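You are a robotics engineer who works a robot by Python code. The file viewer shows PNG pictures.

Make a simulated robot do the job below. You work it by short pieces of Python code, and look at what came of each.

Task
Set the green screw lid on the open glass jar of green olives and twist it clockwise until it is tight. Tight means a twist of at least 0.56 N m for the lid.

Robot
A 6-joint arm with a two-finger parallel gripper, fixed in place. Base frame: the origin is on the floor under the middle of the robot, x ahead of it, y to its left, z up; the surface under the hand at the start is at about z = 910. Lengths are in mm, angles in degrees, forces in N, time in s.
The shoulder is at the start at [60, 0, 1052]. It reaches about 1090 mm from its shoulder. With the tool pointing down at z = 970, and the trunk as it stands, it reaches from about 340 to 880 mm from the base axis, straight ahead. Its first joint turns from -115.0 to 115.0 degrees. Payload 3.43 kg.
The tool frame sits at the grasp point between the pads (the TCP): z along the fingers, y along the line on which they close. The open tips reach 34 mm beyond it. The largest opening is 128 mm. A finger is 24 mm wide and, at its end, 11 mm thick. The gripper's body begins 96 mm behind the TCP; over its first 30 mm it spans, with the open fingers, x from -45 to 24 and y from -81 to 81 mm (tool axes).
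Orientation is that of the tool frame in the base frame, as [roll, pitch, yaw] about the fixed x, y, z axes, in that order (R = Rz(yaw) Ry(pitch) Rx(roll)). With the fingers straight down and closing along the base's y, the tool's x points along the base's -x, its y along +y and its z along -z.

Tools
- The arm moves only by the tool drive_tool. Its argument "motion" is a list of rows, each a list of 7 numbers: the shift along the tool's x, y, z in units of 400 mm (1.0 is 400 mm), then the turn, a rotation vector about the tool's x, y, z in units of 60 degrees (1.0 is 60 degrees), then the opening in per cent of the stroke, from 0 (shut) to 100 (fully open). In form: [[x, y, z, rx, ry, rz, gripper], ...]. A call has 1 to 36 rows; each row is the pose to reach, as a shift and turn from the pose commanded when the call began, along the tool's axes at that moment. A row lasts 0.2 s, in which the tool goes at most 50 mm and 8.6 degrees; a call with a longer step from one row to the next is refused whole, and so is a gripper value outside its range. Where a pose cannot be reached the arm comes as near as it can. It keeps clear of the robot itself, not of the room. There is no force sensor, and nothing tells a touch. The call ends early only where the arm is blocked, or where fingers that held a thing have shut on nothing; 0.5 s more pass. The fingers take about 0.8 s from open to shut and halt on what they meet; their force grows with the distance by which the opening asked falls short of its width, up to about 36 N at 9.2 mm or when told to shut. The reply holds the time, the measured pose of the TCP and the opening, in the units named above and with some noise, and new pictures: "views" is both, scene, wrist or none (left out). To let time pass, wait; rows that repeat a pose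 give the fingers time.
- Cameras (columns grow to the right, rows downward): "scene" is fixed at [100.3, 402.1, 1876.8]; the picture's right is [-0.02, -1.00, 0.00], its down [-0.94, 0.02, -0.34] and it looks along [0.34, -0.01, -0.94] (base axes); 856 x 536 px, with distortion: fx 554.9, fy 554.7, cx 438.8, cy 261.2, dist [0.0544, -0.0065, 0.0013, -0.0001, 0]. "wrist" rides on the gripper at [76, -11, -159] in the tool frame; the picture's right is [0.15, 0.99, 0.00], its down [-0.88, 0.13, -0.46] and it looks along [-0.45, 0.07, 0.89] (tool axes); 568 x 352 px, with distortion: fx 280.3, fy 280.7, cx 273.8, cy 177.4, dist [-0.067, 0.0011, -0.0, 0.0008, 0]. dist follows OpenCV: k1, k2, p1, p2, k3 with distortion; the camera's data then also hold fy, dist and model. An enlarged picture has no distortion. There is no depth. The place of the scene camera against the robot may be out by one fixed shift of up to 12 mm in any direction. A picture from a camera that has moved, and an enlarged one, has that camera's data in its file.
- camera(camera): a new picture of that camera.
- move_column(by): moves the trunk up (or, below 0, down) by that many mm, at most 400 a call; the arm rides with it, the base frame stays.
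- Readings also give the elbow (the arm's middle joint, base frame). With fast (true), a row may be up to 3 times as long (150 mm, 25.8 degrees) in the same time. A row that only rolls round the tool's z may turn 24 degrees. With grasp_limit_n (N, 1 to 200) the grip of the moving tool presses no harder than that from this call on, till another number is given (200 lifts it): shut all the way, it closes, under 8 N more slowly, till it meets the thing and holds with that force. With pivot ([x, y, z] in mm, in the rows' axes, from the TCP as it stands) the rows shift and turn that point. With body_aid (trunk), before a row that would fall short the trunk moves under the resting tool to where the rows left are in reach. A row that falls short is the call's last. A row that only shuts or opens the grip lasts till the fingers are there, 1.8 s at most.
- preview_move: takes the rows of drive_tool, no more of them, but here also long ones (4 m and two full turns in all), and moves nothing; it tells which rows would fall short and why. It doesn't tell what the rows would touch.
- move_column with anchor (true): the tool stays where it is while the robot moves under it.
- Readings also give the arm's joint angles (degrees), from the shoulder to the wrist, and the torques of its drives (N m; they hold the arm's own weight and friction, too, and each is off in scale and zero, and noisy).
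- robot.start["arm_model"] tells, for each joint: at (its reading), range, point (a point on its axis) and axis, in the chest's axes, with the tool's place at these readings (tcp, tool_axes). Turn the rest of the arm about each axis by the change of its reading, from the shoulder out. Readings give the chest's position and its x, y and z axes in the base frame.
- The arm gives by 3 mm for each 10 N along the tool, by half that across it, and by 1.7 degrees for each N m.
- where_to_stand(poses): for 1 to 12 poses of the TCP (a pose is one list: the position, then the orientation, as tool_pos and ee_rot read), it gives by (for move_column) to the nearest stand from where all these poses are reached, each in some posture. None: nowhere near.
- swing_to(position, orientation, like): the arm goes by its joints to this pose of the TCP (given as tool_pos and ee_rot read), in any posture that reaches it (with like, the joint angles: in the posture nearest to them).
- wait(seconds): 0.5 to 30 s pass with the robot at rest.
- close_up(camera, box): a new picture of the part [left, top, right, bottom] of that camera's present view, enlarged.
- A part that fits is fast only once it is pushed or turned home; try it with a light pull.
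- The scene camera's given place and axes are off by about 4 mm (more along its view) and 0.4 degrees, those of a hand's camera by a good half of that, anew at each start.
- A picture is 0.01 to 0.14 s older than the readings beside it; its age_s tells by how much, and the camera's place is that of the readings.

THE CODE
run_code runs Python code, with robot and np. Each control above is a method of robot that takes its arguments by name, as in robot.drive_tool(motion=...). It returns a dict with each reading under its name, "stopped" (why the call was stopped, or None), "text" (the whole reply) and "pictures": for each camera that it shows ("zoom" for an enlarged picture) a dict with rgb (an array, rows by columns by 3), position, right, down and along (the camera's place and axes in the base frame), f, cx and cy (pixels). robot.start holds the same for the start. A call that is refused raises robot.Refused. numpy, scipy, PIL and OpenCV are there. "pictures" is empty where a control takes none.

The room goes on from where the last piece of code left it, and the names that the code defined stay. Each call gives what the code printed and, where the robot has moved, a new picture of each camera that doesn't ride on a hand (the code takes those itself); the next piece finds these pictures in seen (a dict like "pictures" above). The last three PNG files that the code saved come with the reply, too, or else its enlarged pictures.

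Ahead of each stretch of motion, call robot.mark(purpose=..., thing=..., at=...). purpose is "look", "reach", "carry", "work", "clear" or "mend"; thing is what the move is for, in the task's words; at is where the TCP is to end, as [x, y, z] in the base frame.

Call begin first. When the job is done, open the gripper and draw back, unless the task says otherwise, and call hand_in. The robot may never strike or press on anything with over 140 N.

Request:
begin()

```text
The code runs in /workdir/runs/start0.
time: 0.0
tool_pos: [330.3, 461.5, 1189.7]
ee_rot: [179.9, 0.0, 180.0]
finger_gap: 127.9
joint angles: [-59.6, 9.9, 0.0, 88.1, 0.0, 82.0, 59.6]
joint torques: [-1.09, -19.25, -1.34, -12.18, -0.07, -0.07, 0.01]
elbow: [117.3, 95.2, 1460.0]
trunk travel left (down, up): [-567.0, 223.0]
chest position: [61.2, -0.1, 1052.1]
chest axes: [[1.0, -0.0002, 0.0], [0.0002, 1.0, -0.0001], [0.0, 0.0001, 1.0]]
at 0 s; pictures: scene
```

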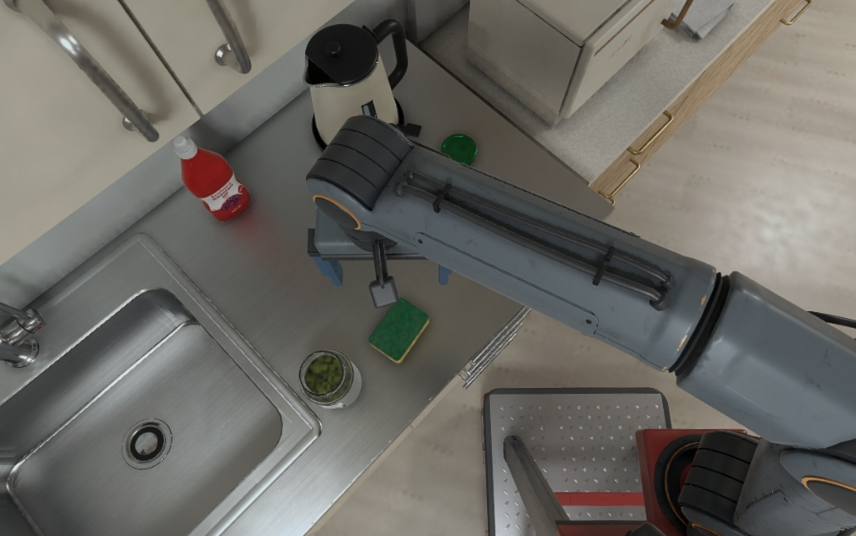

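```python
import json
from PIL import Image
s=robot.start
print({k:v for k,v in s.items() if k not in('pictures','text')})
def save(p,name):
    Image.fromarray(np.asarray(p['rgb']).astype('uint8')).save(name)
def info(p): return {k:v for k,v in p.items() if k!='rgb'}
r=robot.camera(camera='wrist'); w0=r['pictures']['wrist']; print(info(w0)); Image.fromarray(w0['rgb']).resize((1136,704),Image.LANCZOS).save('w0.png')
r=robot.close_up(camera='scene',box=[280,330,380,430]); zj=r['pictures']['zoom']; print(info(zj), zj['rgb'].shape); save(zj,'zj.png')
r=robot.close_up(camera='scene',box=[410,105,510,195]); zl=r['pictures']['zoom']; print(info(zl), zl['rgb'].shape); save(zl,'zl.png')
```

```text
{'stopped': None, 'time': 0.0, 'tool_pos': [330.3, 461.5, 1189.7], 'ee_rot': [179.9, 0.0, 180.0], 'finger_gap': 127.9, 'joint angles': [-59.6, 9.9, 0.0, 88.1, 0.0, 82.0, 59.6], 'joint torques': [-1.09, -19.25, -1.34, -12.18, -0.07, -0.07, 0.01], 'elbow': [117.3, 95.2, 1460.0], 'trunk travel left (down, up)': [-567.0, 223.0], 'chest position': [61.2, -0.1, 1052.1], 'chest axes': [[1.0, -0.0002, 0.0], [0.0002, 1.0, -0.0001], [0.0, 0.0001, 1.0]], 'arm_model': {'at': [-59.6, 9.94, 0.0, 88.06, 0.0, 81.99, 59.61], 'range': [[-112.0, 112.0], [-18.0, 155.0], [0.0, 0.0], [2.0, 147.0], [-164.0, 164.0], [-115.0, 115.0], [-172.0, 172.0]], 'point': [[0.0, -0.1, -99.9], [0.0, -0.1, 0.1], [11.0, 18.6, 124.2], [57.2, 97.3, 406.7], [127.4, 217.0, 428.7], [270.5, 460.9, 388.9], [270.6, 460.9, 318.9]], 'axis': [[0.0, 0.0001, -1.0], [-0.8625, 0.5061, 0.0], [0.0, 0.0, 0.0], [-0.8625, 0.5061, 0.0], [0.5012, 0.8541, -0.1392], [-0.8625, 0.5061, 0.0], [0.0001, 0.0001, -1.0]], 'slides': [False, False, False, False, False, False, False], 'tcp': [270.6, 460.9, 137.9], 'tool_axes': [[-1.0, 0.0003, -0.0001], [0.0003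, 1.0, 0.0001], [0.0001, 0.0001, -1.0]]}}
{'position': array([ 253.5,  450.8, 1349.3]), 'right': array([-0.1461,  0.9893, -0.0018]), 'down': array([0.881 , 0.1311, 0.4547]), 'along': array([ 0.4501,  0.0649, -0.8906]), 'f': 280.3, 'cx': 273.8, 'cy': 177.4, 'fy': 280.7, 'dist': array([-0.067 ,  0.0011, -0.    ,  0.0008,  0.    ]), 'model': 'radial', 'age_s': 0.023}
{'position': array([ 100.3,  402.1, 1876.8]), 'right': array([-0.0187, -0.9998,  0.    ]), 'down': array([-0.9403,  0.0176, -0.3399]), 'along': array([ 0.3398, -0.0063, -0.9405]), 'f': 2997.0, 'cx': 1012.1, 'cy': -369.6, 'age_s': 0.05} (537, 856, 3)
{'position': array([ 100.3,  402.1, 1876.8]), 'right': array([-0.0187, -0.9998,  0.    ]), 'down': array([-0.9403,  0.0176, -0.3399]), 'along': array([ 0.3398, -0.0063, -0.9405]), 'f': 3324.0, 'cx': 301.1, 'cy': 932.8, 'age_s': 0.05} (537, 856, 3)
at 0 s; pictures: w0.png, zj.png, zl.png
```

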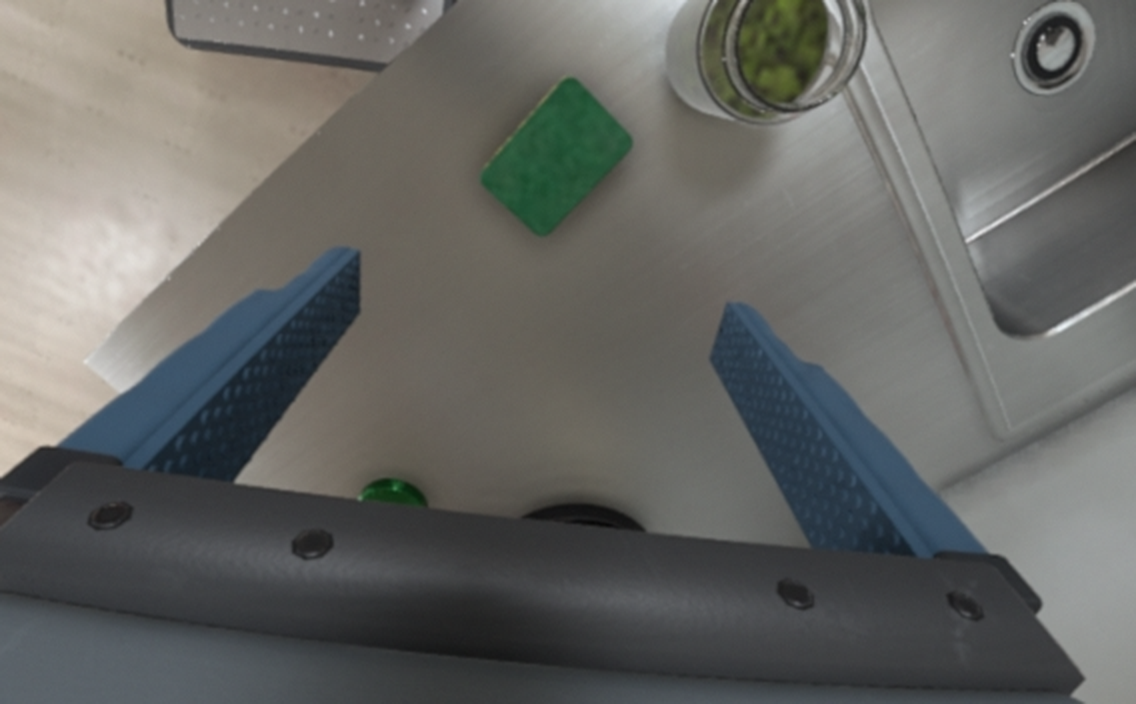

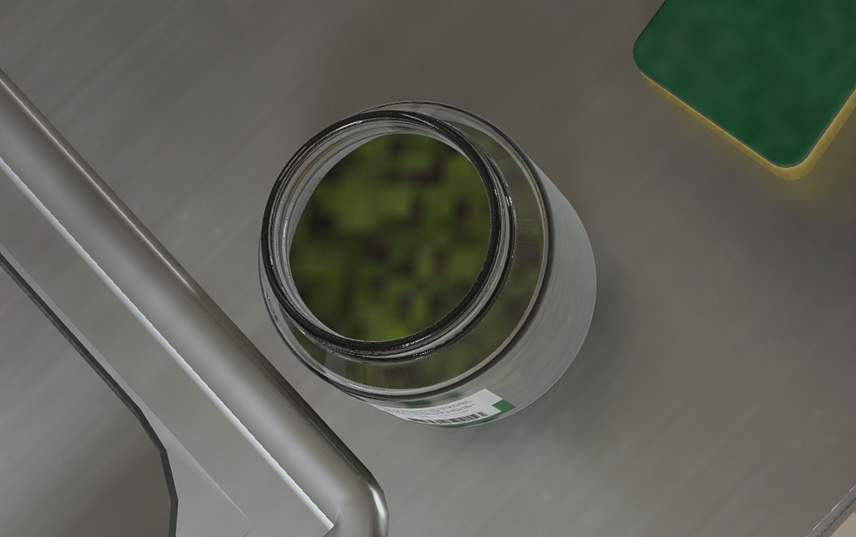

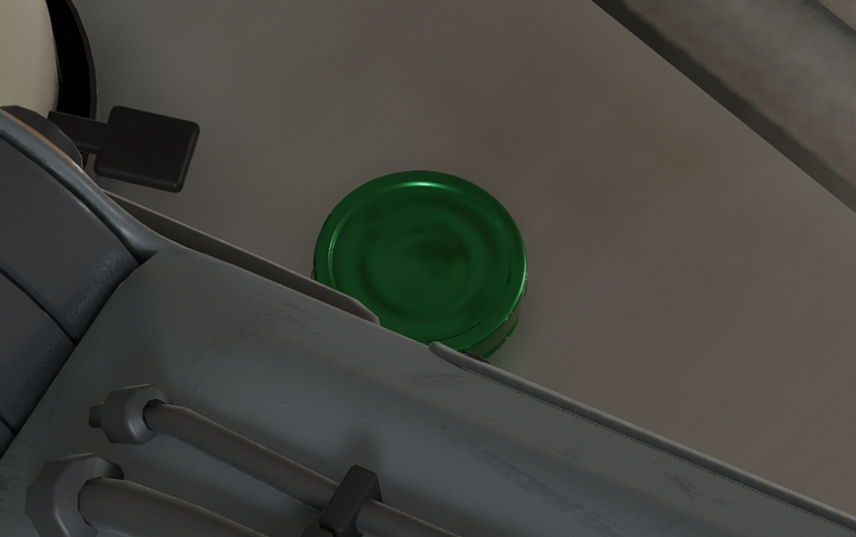

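```python
import cv2
from scipy.spatial.transform import Rotation as Rot
from scipy.optimize import least_squares
def ray(p,u,v):
    f=p['f']; fy=p.get('fy',f)
    if 'dist' in p and p['dist'] is not None:
        K=np.array([[f,0,p['cx']],[0,fy,p['cy']],[0,0,1.]])
        x,y=cv2.undistortPoints(np.array([[[u,v]]],float),K,np.array(p['dist'],float))[0,0]
    else: x,y=(u-p['cx'])/f,(v-p['cy'])/fy
    d=x*np.array(p['right'])+y*np.array(p['down'])+np.array(p['along'])
    return np.array(p['position'],float),d/np.linalg.norm(d)
def onz(p,u,v,z):
    o,d=ray(p,u,v); return o+d*(z-o[2])/d[2]
def proj(p,P):
    P=np.atleast_2d(P)-np.array(p['position'])
    c=np.stack([P@np.array(p['right']),P@np.array(p['down']),P@np.array(p['along'])],1)
    f=p['f']; fy=p.get('fy',f)
    K=np.array([[f,0,p['cx']],[0,fy,p['cy']],[0,0,1.]])
    d=np.array(p['dist'],float) if p.get('dist') is not None else np.zeros(5)
    return cv2.projectPoints(c,np.zeros(3),np.zeros(3),K,d)[0][:,0]
def tri(obs):
    A=np.zeros((3,3));b=np.zeros(3);rs=[]
    for p,u,v in obs:
        o,d=ray(p,u,v);M=np.eye(3)-np.outer(d,d);A+=M;b+=M@o;rs.append((o,M))
    X=np.linalg.solve(A,b);return X,[np.linalg.norm(M@(X-o)) for o,M in rs]
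np.set_printoptions(precision=2,suppress=True)
for z in (910,920,925,930):
    a=onz(zl,315,262,z);b=onz(zl,527,262,z);print(z,(a+b)/2,np.linalg.norm(a-b))
for z in (1000,1020,1040,1060):
    a=onz(zj,262,235,z);b=onz(zj,503,235,z);print(z,(a+b)/2,np.linalg.norm(a-b))
r=robot.close_up(camera='wrist',box=[320,0,450,80]); wj=r['pictures']['zoom']; save(wj,'wj.png'); print(info(wj),wj['rgb'].shape)
r=robot.close_up(camera='wrist',box=[220,30,350,125]); ws=r['pictures']['zoom']; save(ws,'ws.png')
r=robot.close_up(camera='scene',box=[340,285,470,375]); zs=r['pictures']['zoom']; save(zs,'zs.png')
sc0=robot.camera(camera='scene')['pictures']['scene']
```

```text
910 [686.74 351.19 910.  ] 70.71811481610561
920 [680.68 351.71 920.  ] 69.98664900294767
925 [677.64 351.98 925.  ] 69.62091609636873
930 [674.61 352.24 930.  ] 69.25518318978979
1000 [ 234.15  582.21 1000.  ] 69.87128615001014
1020 [ 231.09  578.11 1020.  ] 68.27750681264675
1040 [ 228.04  574.   1040.  ] 66.68372747528336
1060 [ 224.99  569.89 1060.  ] 65.08994813791999
{'position': array([ 253.5,  450.8, 1349.3]), 'right': array([-0.15,  0.99, -0.  ]), 'down': array([0.88, 0.13, 0.45]), 'along': array([ 0.45,  0.06, -0.89]), 'f': 1095.2, 'cx': -172.3, 'cy': 734.8, 'age_s': 0.023} (351, 568, 3)
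at 0 s; pictures: wj.png, ws.png, zs.png
```

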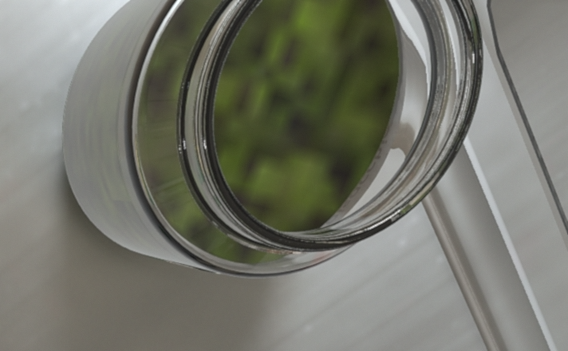

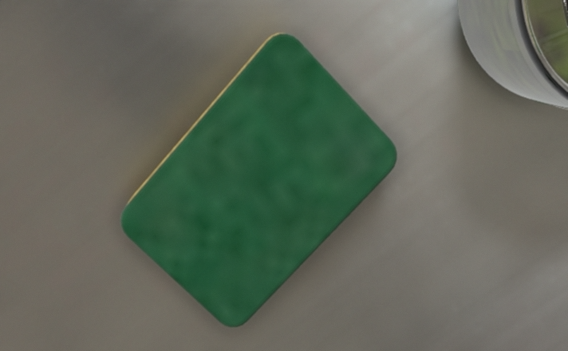

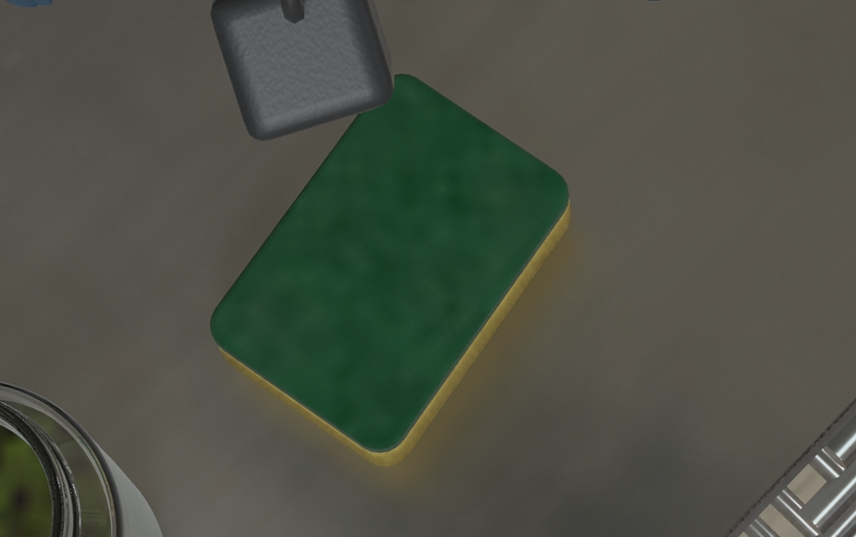

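```python
for a,b in [((403,74),(233,327)),((569,192),(122,222)),((381,452),(282,34)),((211,325),(397,157))]:
    print(tri([(zs,*a),(ws,*b)]))
Image.fromarray(wj['rgb']).resize((1704,1053),Image.LANCZOS).save('wj.png')
Image.fromarray(zj['rgb'][80:450,230:630]).resize((1200,1110),Image.LANCZOS).save('zj.png')
```

```text
(array([ 333.84,  457.09, 1062.55]), [np.float64(3.4670808843836864), np.float64(3.4670808843838263)])
(array([321.63, 415.91, 989.1 ]), [np.float64(2.530718814191419), np.float64(2.530718814191328)])
(array([253.33, 464.11, 991.91]), [np.float64(1.4082597951892397), np.float64(1.4082597951894054)])
(array([ 283.54,  506.76, 1009.85]), [np.float64(2.6725265600426207), np.float64(2.6725265600425523)])
at 0 s; pictures: wj.png, zj.png
```

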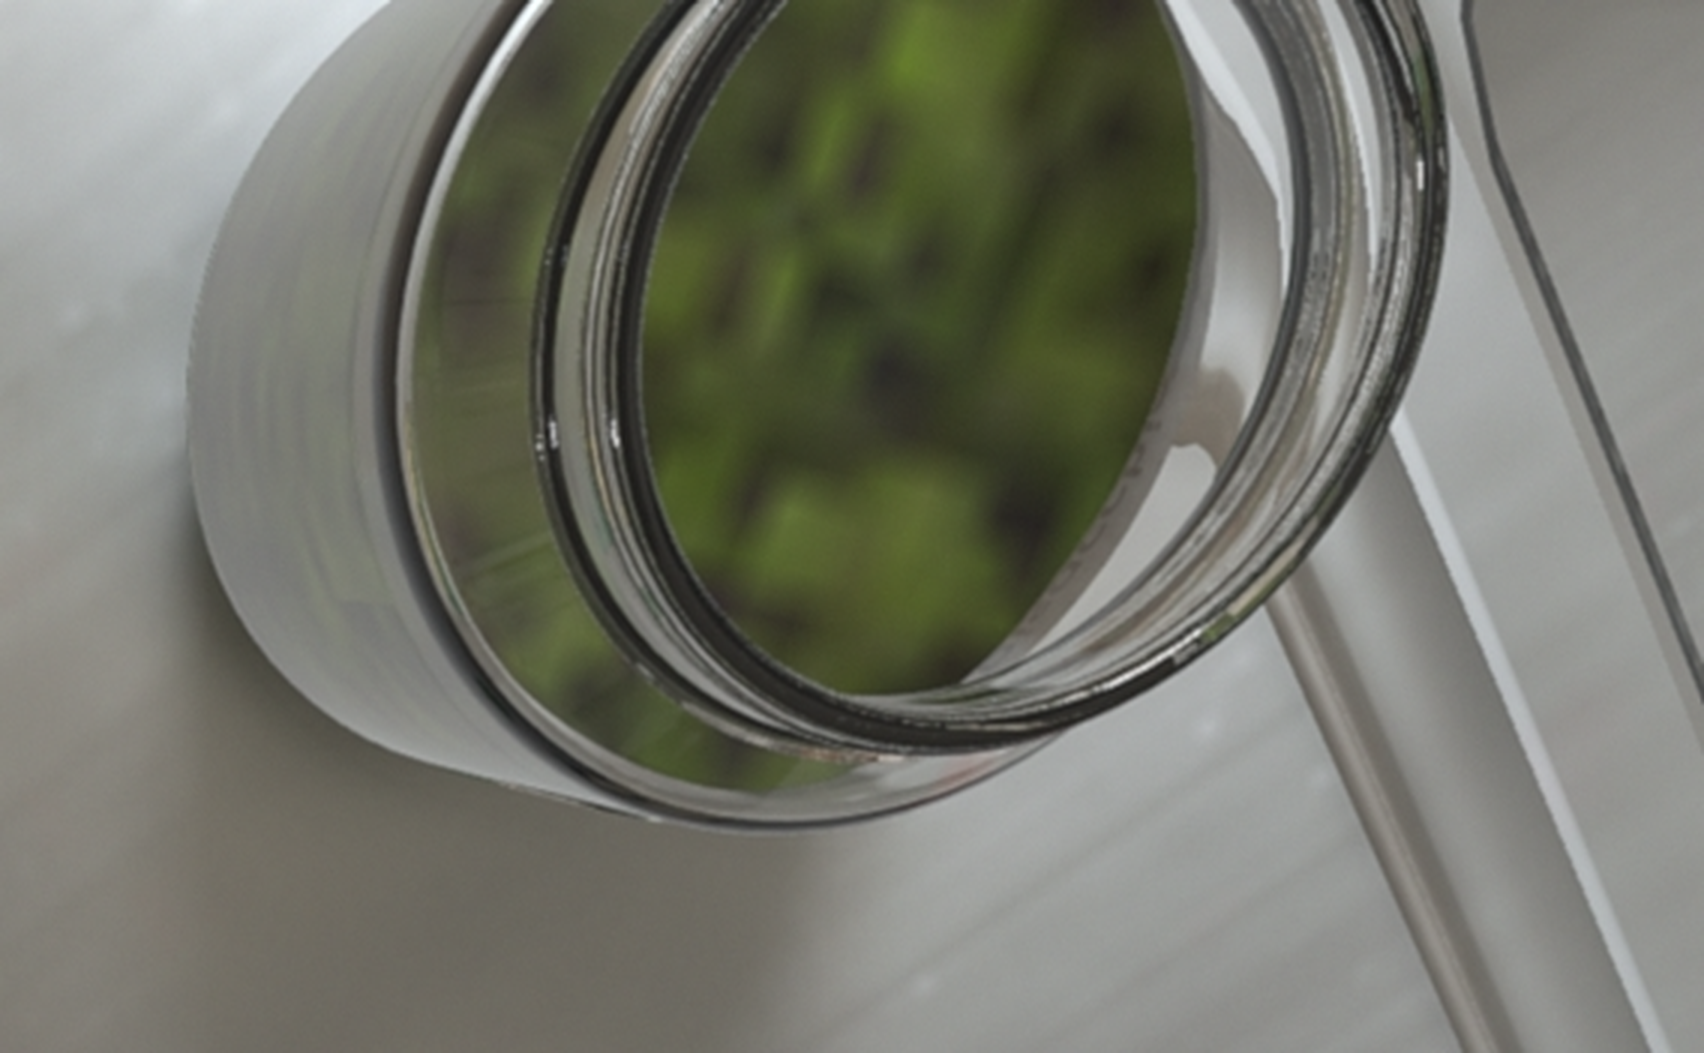

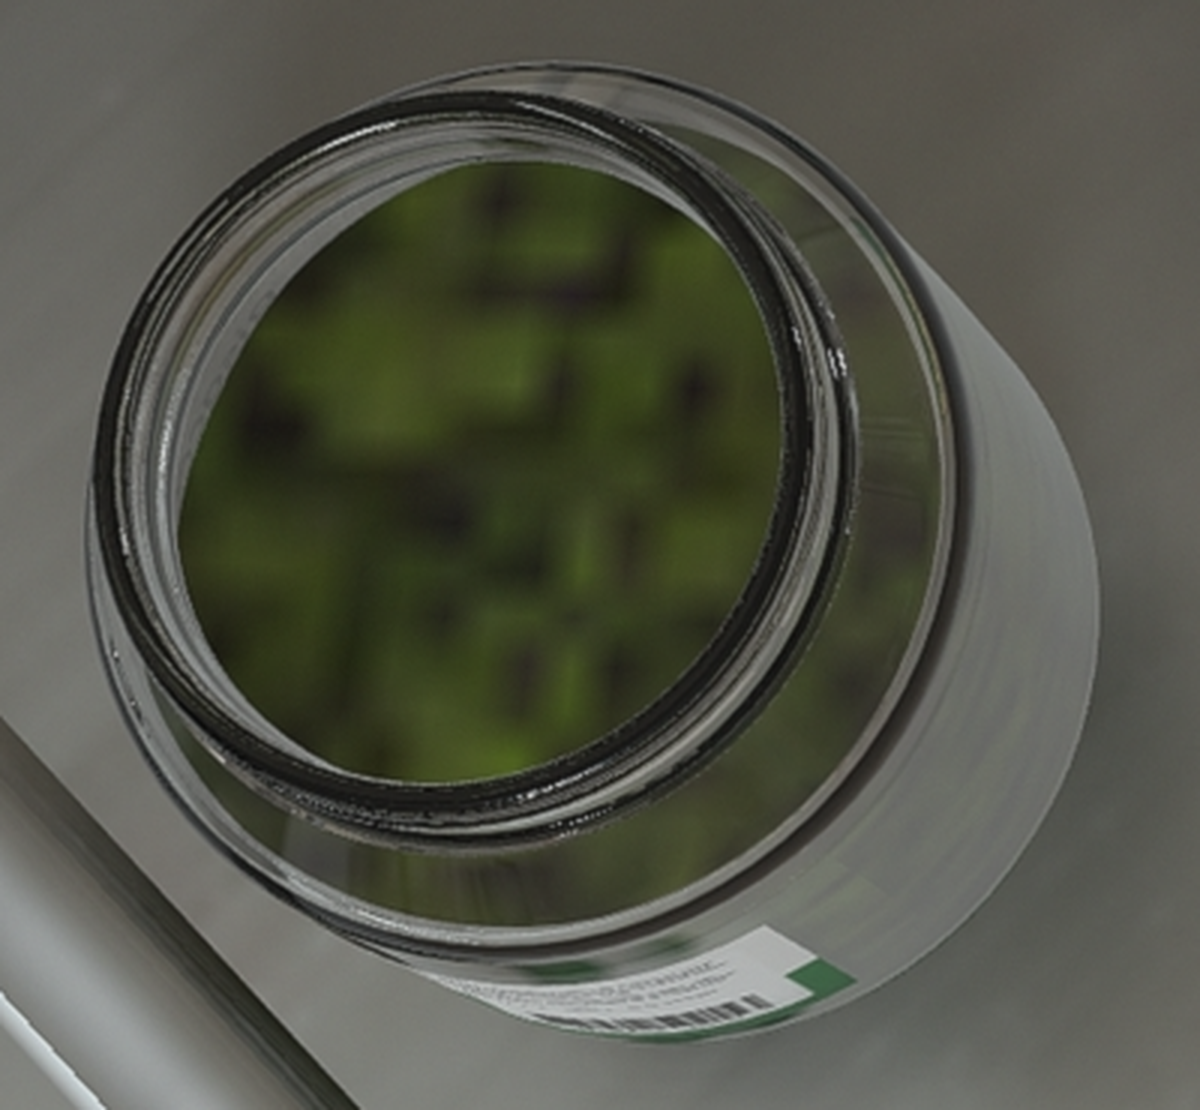

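```python
S=[(403,74),(569,192),(381,452),(211,325)];W=[(233,327),(122,222),(282,34),(397,157)]
for z in (920,930,940,950):
    a=np.array([onz(zs,*q,z) for q in S]);b=np.array([onz(ws,*q,z) for q in W])
    print(z,np.linalg.norm(a[0]-a[2]),np.linalg.norm(b[0]-b[2]),np.linalg.norm(a[1]-a[3]),np.linalg.norm(b[1]-b[3]),(b-a).mean(0))
def circ(p,pts,z):
    P=np.array([onz(p,u,v,z)[:2] for u,v in pts])
    A=np.c_[2*P,np.ones(len(P))];x=np.linalg.lstsq(A,(P**2).sum(1),rcond=None)[0]
    r=np.sqrt(x[2]+x[0]**2+x[1]**2)
    f=least_squares(lambda q:np.linalg.norm(P-q[:2],axis=1)-q[2],[x[0],x[1],r])
    return f.x,np.std(f.fun)
# inner edge of rim top
js=[(230+u/3,80+v/3) for u,v in [(782,420),(760,570),(680,685),(560,760),(430,785),(300,755),(200,680),(135,570),(117,470),(140,350),(220,230),(330,155),(470,117),(600,145),(720,240)]]
jw=[(u/3,v/3) for u,v in [(785,5),(690,150),(645,330),(660,490),(720,610),(830,688),(950,712),(1080,690),(1200,625),(1320,500),(1390,350),(1418,200),(1405,60)]]
for z in (1010,1020,1030,1040,1050,1060): print(z,circ(zj,js,z),circ(wj,jw,z))
bs=[(230+u/3,80+v/3) for u,v in [(1040,400),(1085,500),(1100,610),(1080,740),(1020,860),(930,955),(820,1018),(690,1045),(570,1035)]]
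bw=[(u/3,v/3) for u,v in [(385,3),(290,115),(220,250),(188,390),(205,520),(260,645),(350,730),(430,765)]]
for z in (905,910,915,920,930): print(z,circ(zj,bs,z),circ(wj,bw,z))
```

```text
920 113.14306240388798 115.43077291968294 111.54881356495439 115.13581277642733 [-10.77  -3.63   0.  ]
930 111.96054711956639 112.74195920154447 110.38296058037082 112.45386978140223 [-9.8  -3.25  0.  ]
940 110.77803183524486 110.05314548340603 109.21710759578734 109.77192678637708 [-8.83 -2.88  0.  ]
950 109.59551655092321 107.36433176526762 108.05125461120376 107.08998379135204 [-7.86 -2.51  0.  ]
1010 (array([234.22, 580.67,  31.66]), np.float64(0.29545066463580033)) (array([215.46, 584.11,  33.89]), np.float64(0.16714435325751556))
1020 (array([232.67, 578.61,  31.3 ]), np.float64(0.29204214289335184)) (array([216.58, 580.18,  32.89]), np.float64(0.16221820078898042))
1030 (array([231.13, 576.55,  30.93]), np.float64(0.2886336211508955)) (array([217.7 , 576.25,  31.9 ]), np.float64(0.1572920483204343))
1040 (array([229.58, 574.49,  30.57]), np.float64(0.28522509940845436)) (array([218.82, 572.33,  30.9 ]), np.float64(0.15236589585190885))
1050 (array([228.04, 572.43,  30.2 ]), np.float64(0.28181657766599294)) (array([219.94, 568.4 ,  29.9 ]), np.float64(0.14743974338335614))
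1060 (array([226.49, 570.37,  29.84]), np.float64(0.2784080559235548)) (array([221.06, 564.47,  28.9 ]), np.float64(0.1425135909148271))
905 (array([230.79, 575.54,  43.07]), np.float64(0.056146557854307944)) (array([218.5 , 574.31,  44.27]), np.float64(0.27478468504252096))
910 (array([230.11, 574.65,  42.85]), np.float64(0.055857678672090204)) (array([218.89, 572.92,  43.77]), np.float64(0.27169235232765854))
915 (array([229.44, 573.75,  42.63]), np.float64(0.0555687994898893)) (array([219.28, 571.53,  43.28]), np.float64(0.26860001961280694))
920 (array([228.77, 572.86,  42.41]), np.float64(0.05527992030768109)) (array([219.68, 570.14,  42.78]), np.float64(0.26550768689792675))
930 (array([227.43, 571.08,  41.96]), np.float64(0.05470216194325441)) (array([220.47, 567.36,  41.78]), np.float64(0.25932302146822317))
at 0 s; pictures: none, as the robot has not moved
```

```python
r=robot.camera(camera='wrist'); print(r.keys()); print(r['text'])
for nm,uv,zs_ in [('kettle switch',(413,130),(920,940)),('handle',(404,60),(1000,1050,1100)),('handle top',(392,22),(1080,1120)),('kettle lid',(338,50),(1100,1130)),('cab1',(0,265),(1350,1400,1450)),('cab2',(350,3),(1350,1400,1450)),('back1',(150,210),(910,)),('back2',(305,90),(910,)),('front1',(612,208),(910,)),('front2',(310,532),(910,))]:
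    print(nm,[onz(sc0,*uv,z) for z in zs_])
r=robot.close_up(camera='scene',box=[280,0,600,200]); save(r['pictures']['zoom'],'a.png')
r=robot.close_up(camera='wrist',box=[160,215,260,277]); wl0=r['pictures']['zoom'];save(wl0,'b.png')
```

```text
dict_keys(['stopped', 'text', 'taken', 'pictures'])
taken
kettle switch [array([726.  , 442.04, 920.  ]), array([712.92, 441.2 , 940.  ])]
handle [array([ 829.33,  455.33, 1000.  ]), array([ 787.76,  452.29, 1050.  ]), array([ 746.19,  449.26, 1100.  ])]
handle top [array([ 845.3 ,  471.97, 1080.  ]), array([ 807.9 ,  468.46, 1120.  ])]
kettle lid [array([ 768.37,  561.98, 1100.  ]), array([ 742.57,  555.8 , 1130.  ])]
cab1 [array([ 295.15,  827.65, 1350.  ]), array([ 276.65,  787.26, 1400.  ]), array([ 258.16,  746.87, 1450.  ])]
cab2 [array([ 621.63,  498.71, 1350.  ]), array([ 572.15,  489.54, 1400.  ]), array([ 522.66,  480.37, 1450.  ])]
back1 [array([563.06, 939.1 , 910.  ])]
back2 [array([831.57, 665.23, 910.  ])]
front1 [array([551.56,  63.1 , 910.  ])]
front2 [array([  6.27, 604.01, 910.  ])]
at 0 s; pictures: a.png, b.png
```

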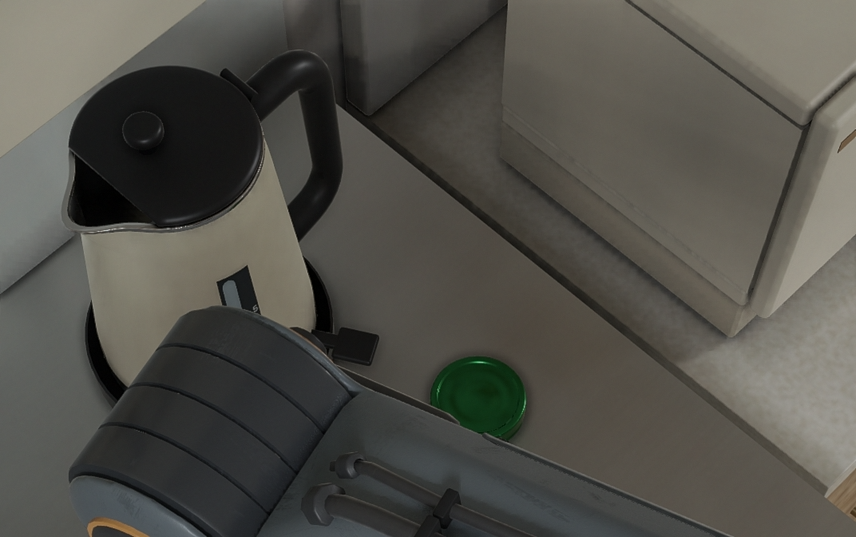

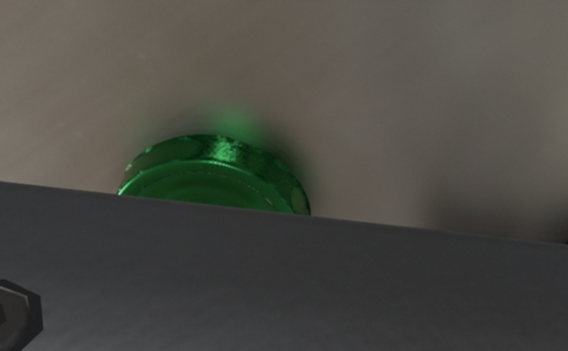

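```python
R0=np.diag([-1.,1,-1])
def Rpsi(psi): return Rot.from_euler('z',psi,degrees=True).as_matrix()@R0
cmd={'p':np.array([330.8,461.2,1189.8]),'R':Rpsi(0),'psi':0.,'g':100.}
log=[]
def rows_of(path):
    rows=[]
    for p,psi,g in path:
        d=cmd['R'].T@(np.array(p)-cmd['p'])
        rows.append([*(d/400),0,0,-(psi-cmd['psi'])/60,float(g)])
    return [[float(x) for x in r] for r in rows]
def show(r):
    print({k:r[k] for k in ('stopped','time','tool_pos','ee_rot','finger_gap','joint angles','joint torques','chest position') if k in r})
def go(path,views='wrist',**kw):
    r=robot.drive_tool(motion=rows_of(path),views=views,**kw)
    p,psi,g=path[-1]; cmd.update(p=np.array(p,float),R=Rpsi(psi),psi=psi,g=g)
    log.append((dict(cmd),r)); show(r); return r
def ease(n,a=0.25):
    t=np.linspace(0,1,2001);v=np.minimum(1,np.minimum(t,1-t)/a);s=np.cumsum(v);s/=s[-1]
    return np.interp(np.arange(1,n+1)/n,t,s)
def bez(ctrl,psi,g,n,a=0.25):
    P=[cmd['p']]+[np.array(c,float) for c in ctrl];out=[]
    for s in ease(n,a):
        Q=P
        while len(Q)>1: Q=[Q[i]*(1-s)+Q[i+1]*s for i in range(len(Q)-1)]
        out.append((Q[0],cmd['psi']+(psi-cmd['psi'])*s,cmd['g']+(g-cmd['g'])*s))
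    return out
def steps(path):
    P=np.array([cmd['p']]+[p for p,_,_ in path]);A=np.array([cmd['psi']]+[a for _,a,_ in path])
    return np.linalg.norm(np.diff(P,axis=0),axis=1).max(),np.abs(np.diff(A)).max()
path=bez([(500,370,1060),(664,348,1005)],65,78,13)
print(steps(path)); pv=robot.preview_move(motion=rows_of(path)); print(pv['text'])
```

```text
(np.float64(44.360053990215576), np.float64(6.666666666666671))
every row is in reach
at 0 s; pictures: scene
```

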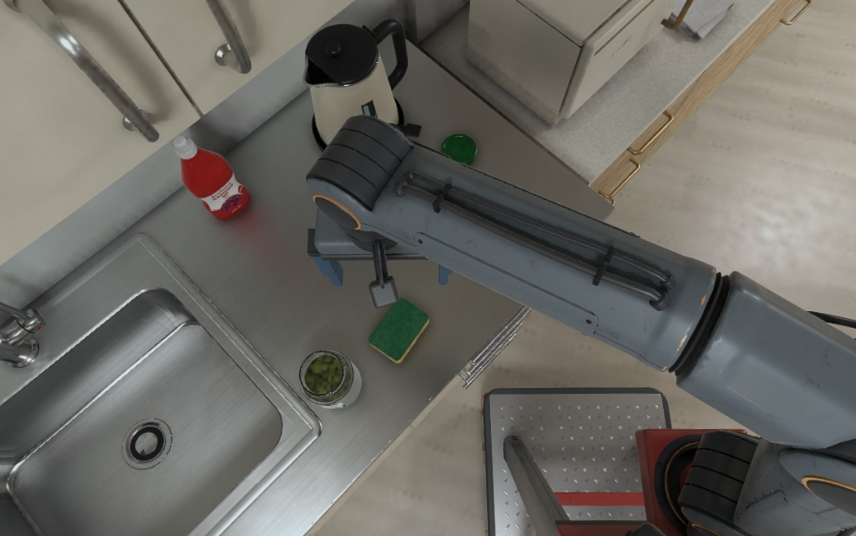

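```python
def mark_pts(p,P,name,scale=1,col=(255,0,0)):
    im=cv2.resize(np.ascontiguousarray(p['rgb']),None,fx=scale,fy=scale,interpolation=cv2.INTER_CUBIC)
    for u,v in proj(p,P):
        if abs(u)<5000 and abs(v)<5000: cv2.circle(im,(int(round((u+.5)*scale-.5)),int(round((v+.5)*scale-.5))),2,col,-1)
    Image.fromarray(im).save(name)
def tips(p,R,gap): return np.array([p+R@np.array([x,s*(gap/2+t),34]) for x in(-12,12) for s in(-1,1) for t in (0,11)])
zf=robot.close_up(camera='scene',box=[300,215,470,320])['pictures']['zoom']
T=tips(cmd['p'],cmd['R'],128)
mark_pts(zf,T,'a.png',2)
f1=robot.close_up(camera='wrist',box=[120,105,230,173])['pictures']['zoom'];mark_pts(f1,T,'b.png',2)
f2=robot.close_up(camera='wrist',box=[315,130,425,198])['pictures']['zoom'];mark_pts(f2,T,'c.png',2)
```

```text
at 0 s; pictures: a.png, b.png, c.png
```

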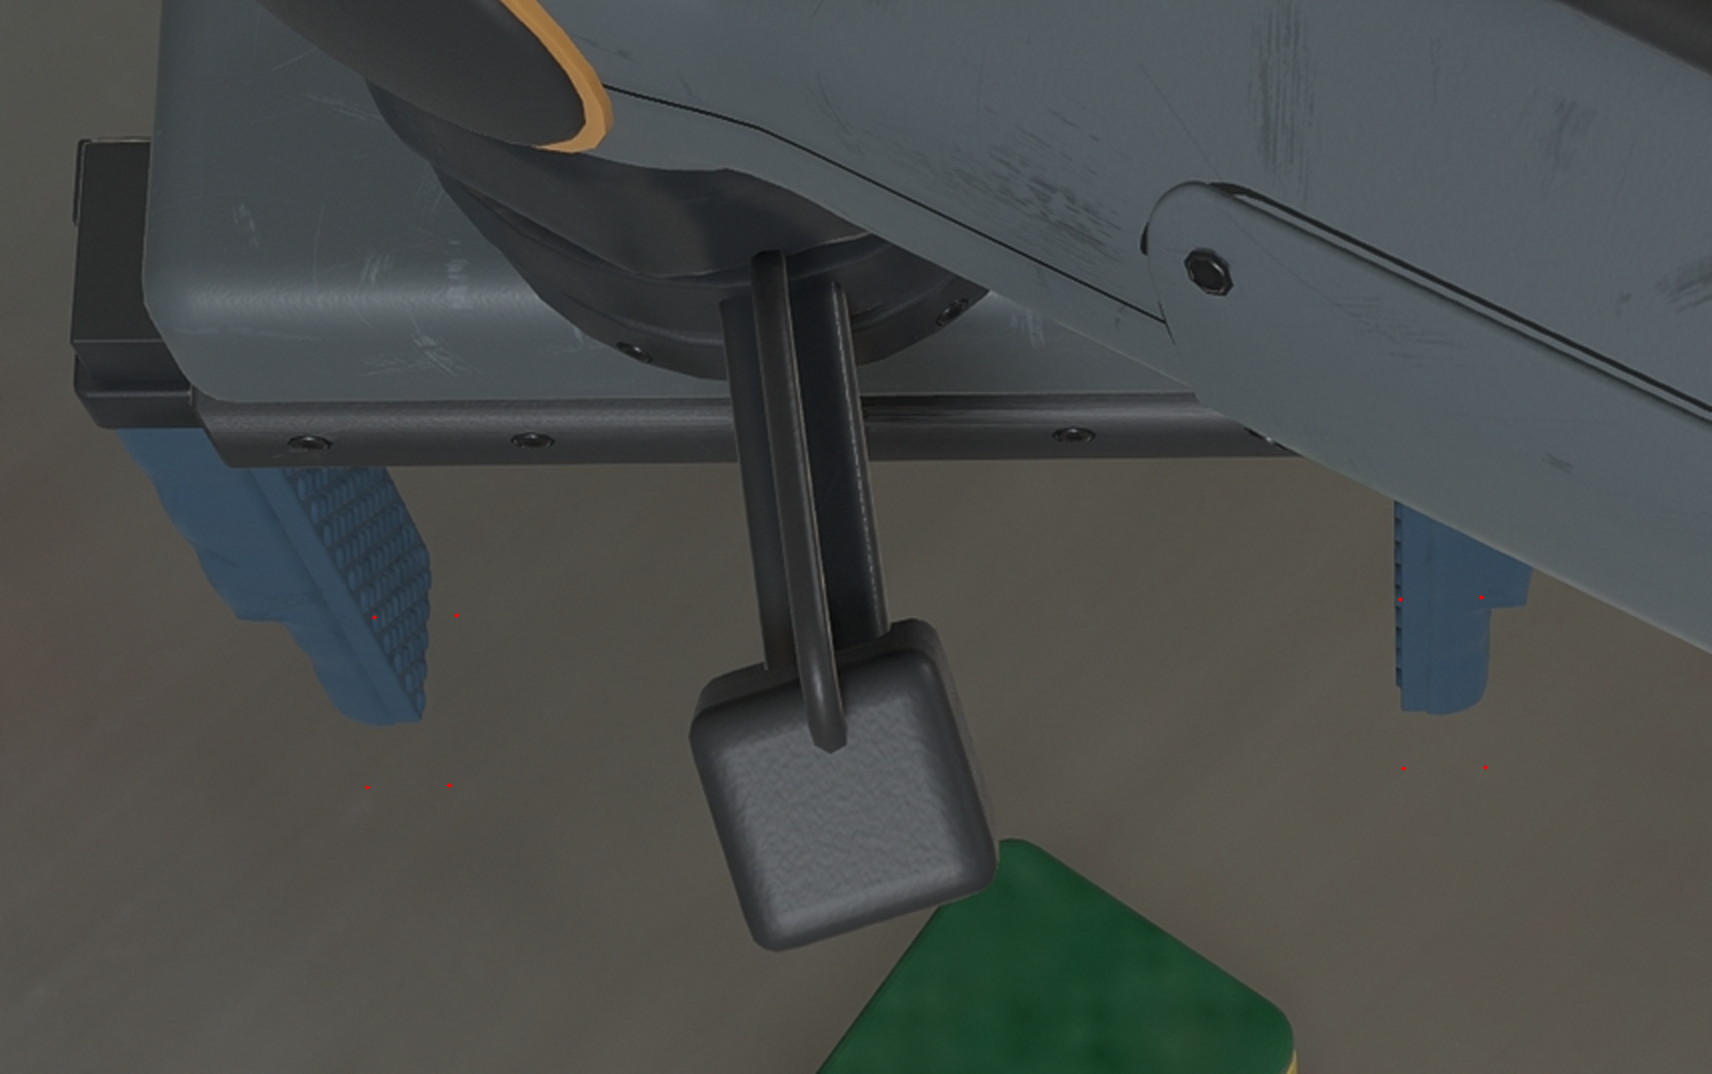

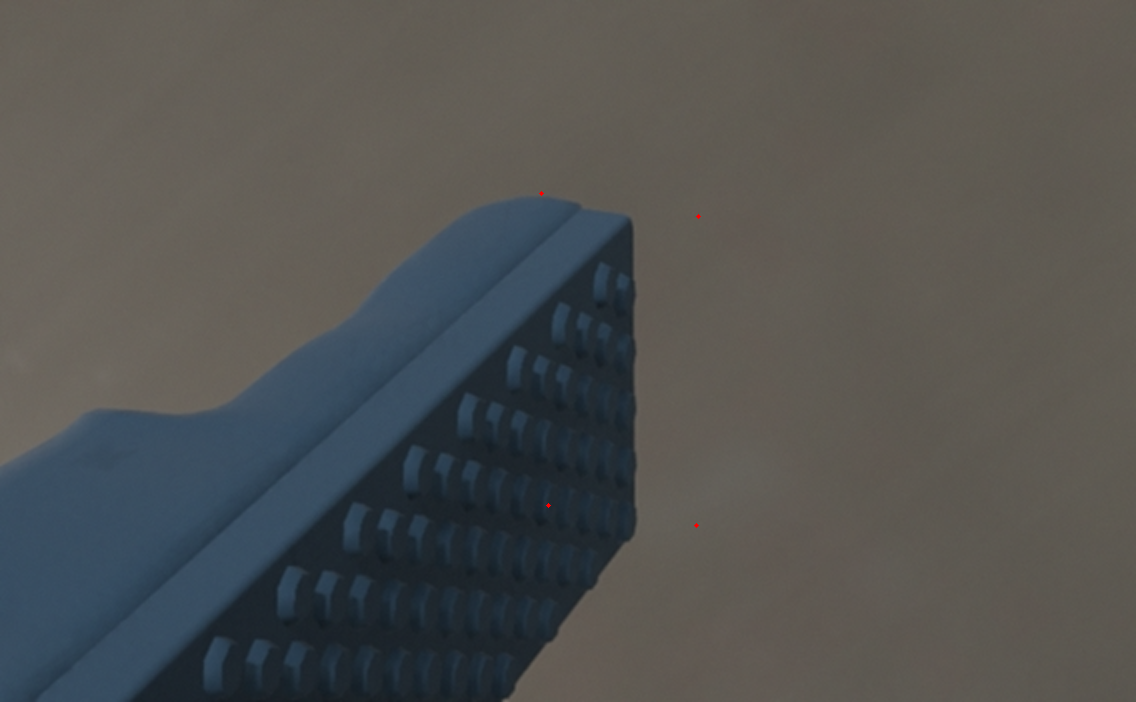

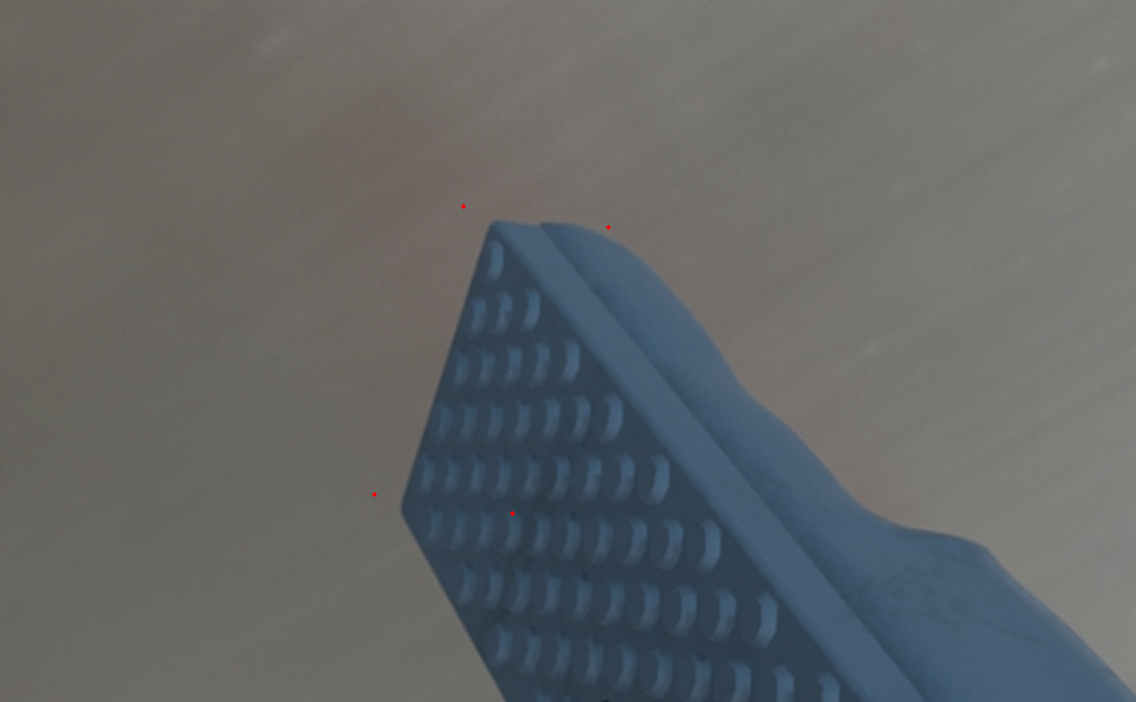

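```python
cmd0=dict(cmd)
robot.mark(purpose='reach',thing='green screw lid',at=[668,349,946])
r=go(path); r1=r; c1=dict(cmd); w1=r['pictures']['wrist']
Image.fromarray(w1['rgb']).resize((1136,704),Image.LANCZOS).save('w.png')
print(proj(w1,[668,349,925]))
u,v=proj(w1,[668,349,925])[0]
wl1=robot.close_up(camera='wrist',box=[int(u-85),int(v-53),int(u+85),int(v+53)])['pictures']['zoom']
Image.fromarray(wl1['rgb']).resize((1136,702),Image.LANCZOS).save('b.png')
```

```text
{'stopped': None, 'time': 3.1, 'tool_pos': [663.5, 348.0, 1004.8], 'ee_rot': [-179.8, 0.0, -114.9], 'finger_gap': 99.8, 'joint angles': [-30.0, 37.2, 0.0, 72.9, -0.1, 69.8, -34.9], 'joint torques': [-1.41, -30.84, -1.42, -11.6, -0.17, -0.15, 0.04], 'chest position': [61.2, -0.1, 1052.1]}
[[267.12 135.  ]]
at 3 s; pictures: scene, w.png, b.png
```

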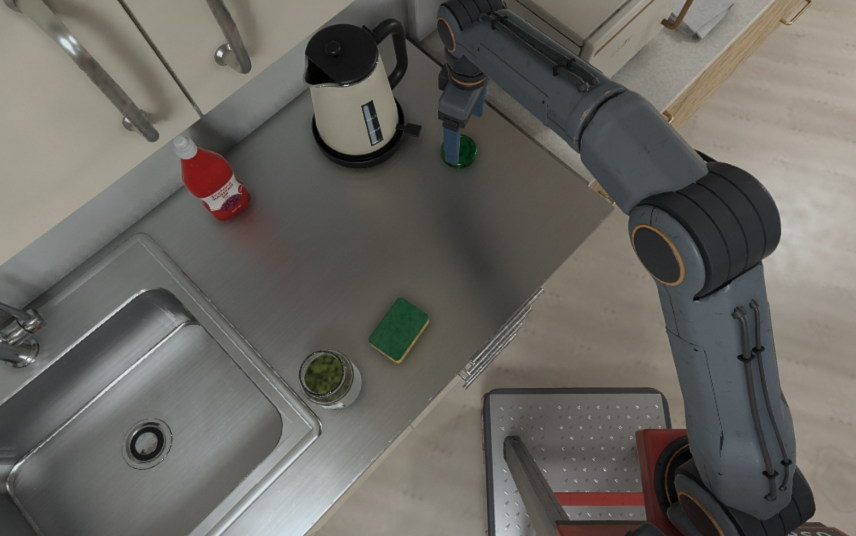

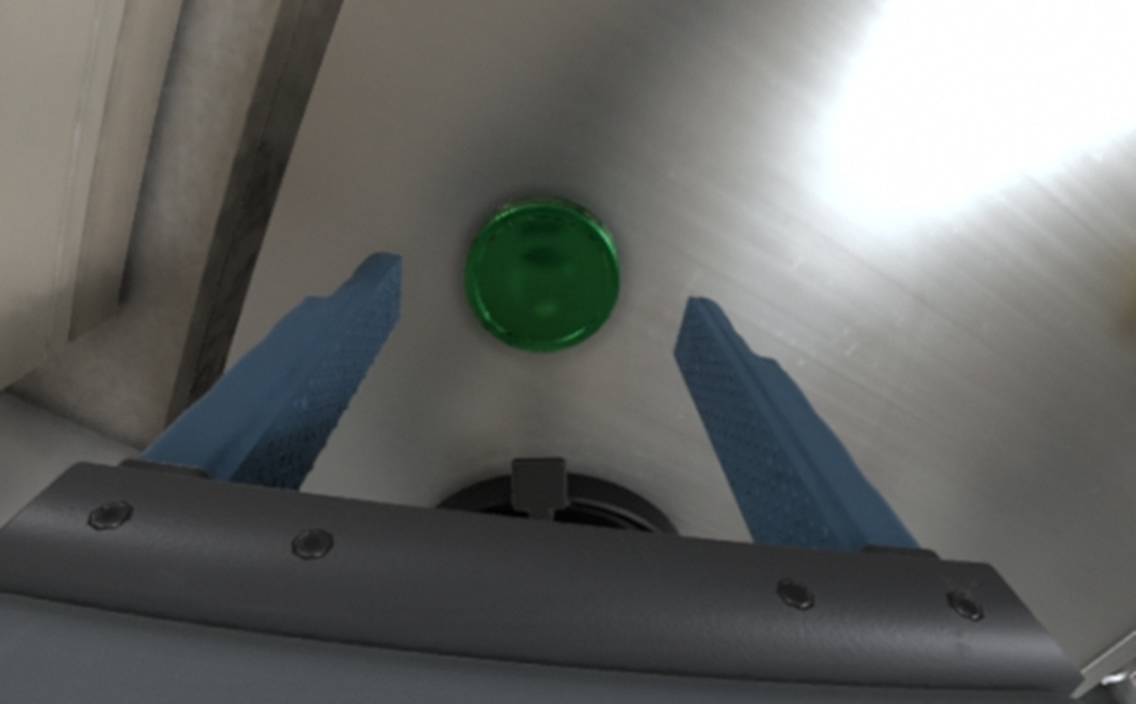

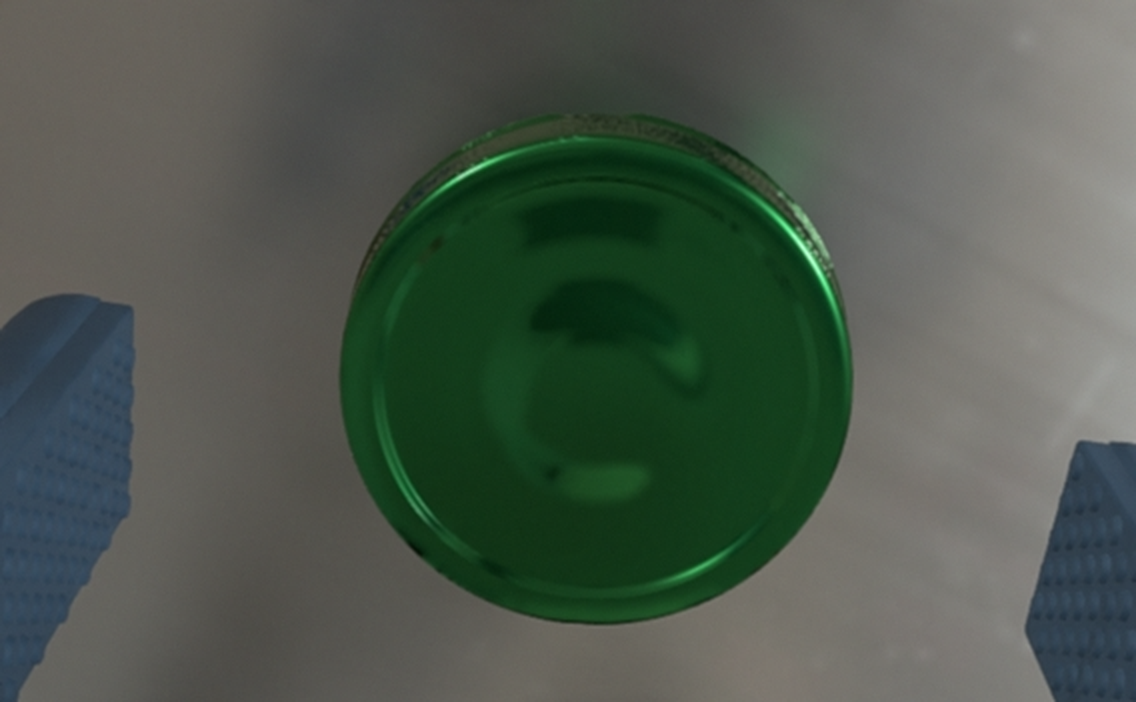

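```python
h=lambda L,s=2:[((u+.5)/s-.5,(v+.5)/s-.5) for u,v in L]
top1=h([(340,370),(352,450),(385,515),(440,572),(520,613),(605,626),(690,611),(760,570),(815,505),(845,440),(853,370)])
bot1=h([(362,268),(400,204),(450,158),(520,123),(595,112),(670,121),(745,157),(800,207),(830,258)])
for z in (915,920,925,930,935): print(z,circ(wl1,top1,z))
for z in (900,905,910,915): print('b',z,circ(wl1,bot1,z))
tops=[(314,262),(322,228),(345,198),(380,177),(420,170),(460,177),(495,197),(518,228),(527,262)]
for z in (915,920,925,930,935): print('s',z,circ(zl,tops,z))
bw0=[(121,182),(135,158),(160,142),(205,133),(250,143),(280,160),(300,182),(311,207)]
for z in (900,905,910,915): print('w0',z,circ(wl0,bw0,z))
def intool(p,uv,z,c):
    X=onz(p,*uv,c['p'][2]-z);return c['R'].T@(X-c['p'])
def meas(r): return {'p':np.array(r['tool_pos']),'R':Rot.from_euler('xyz',r['ee_rot'],degrees=True).as_matrix()}
def tocam(p,m):
    q=dict(p);q['position']=m['R'].T@(np.array(p['position'])-m['p'])
    for k in('right','down','along'): q[k]=m['R'].T@np.array(p[k])
    return q
for p,m in((w0,meas(robot.start)),(f1,meas(robot.start)),(w1,meas(r1)),(wl1,meas(r1))):
    q=tocam(p,m);print(q['position'],q['right']*100,q['along']*100)
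m0=meas(robot.start);m1=meas(r1)
print([onz(tocam(f1,m0),*uv,34) for uv in h([(632,215),(635,535)])],[onz(tocam(f2,m0),*uv,34) for uv in h([(492,220),(400,510)])])
print([onz(tocam(wl1,m1),*uv,34) for uv in h([(133,306),(130,515),(1078,440),(1025,630)])])
zl1=robot.close_up(camera='scene',box=[410,110,510,180])['pictures']['zoom'];mark_pts(zl1,tips(m1['p'],m1['R'],100),'a.png',1.5)
```

```text
915 (array([667.55, 359.2 ,  36.68]), np.float64(0.19798894958808347))
920 (array([666.97, 357.49,  35.95]), np.float64(0.19402282479666513))
925 (array([666.39, 355.78,  35.21]), np.float64(0.1900567000052276))
930 (array([665.8 , 354.07,  34.48]), np.float64(0.1860905752138112))
935 (array([665.22, 352.37,  33.74]), np.float64(0.18212445042238684))
b 900 (array([667.62, 359.98,  38.11]), np.float64(0.0609276675365644))
b 905 (array([667.07, 358.36,  37.39]), np.float64(0.059776351067623294))
b 910 (array([666.52, 356.73,  36.67]), np.float64(0.05862503459868786))
b 915 (array([665.97, 355.1 ,  35.95]), np.float64(0.057473718129735625))
s 915 (array([683.76, 351.54,  35.25]), np.float64(0.13383331764218545))
s 920 (array([680.72, 351.8 ,  35.07]), np.float64(0.13313757363280462))
s 925 (array([677.69, 352.06,  34.88]), np.float64(0.1324418296234775))
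s 930 (array([674.66, 352.33,  34.7 ]), np.float64(0.13174608561409104))
s 935 (array([671.62, 352.59,  34.52]), np.float64(0.13105034160471535))
w0 900 (array([680.21, 349.08,  36.49]), np.float64(0.17193822407489245))
w0 905 (array([675.46, 350.21,  36.08]), np.float64(0.17002482296121374))
w0 910 (array([670.71, 351.34,  35.67]), np.float64(0.16811142184754702))
w0 915 (array([665.96, 352.47,  35.27]), np.float64(0.16619802073389417))
[  76.8   -10.42 -159.62] [14.61 98.93  0.35] [-45.01   6.33  89.07]
[  76.8   -10.42 -159.62] [14.61 98.93  0.35] [-45.01   6.33  89.07]
[  77.74   -9.08 -159.77] [14.42 98.96  0.  ] [-45.2    6.58  88.96]
[  77.74   -9.08 -159.77] [14.42 98.96  0.  ] [-45.2    6.58  88.96]
[array([ 10.77, -69.07,  34.  ]), array([-14.14, -68.99,  34.  ])] [array([10.76, 66.05, 34.  ]), array([-13.56,  66.  ,  34.  ])]
[array([ 11.3 , -52.48,  34.  ]), array([-13.72, -52.19,  34.  ]), array([11. , 53.5, 34. ]), array([-13.35,  53.5 ,  34.  ])]
at 3 s; pictures: a.png
```

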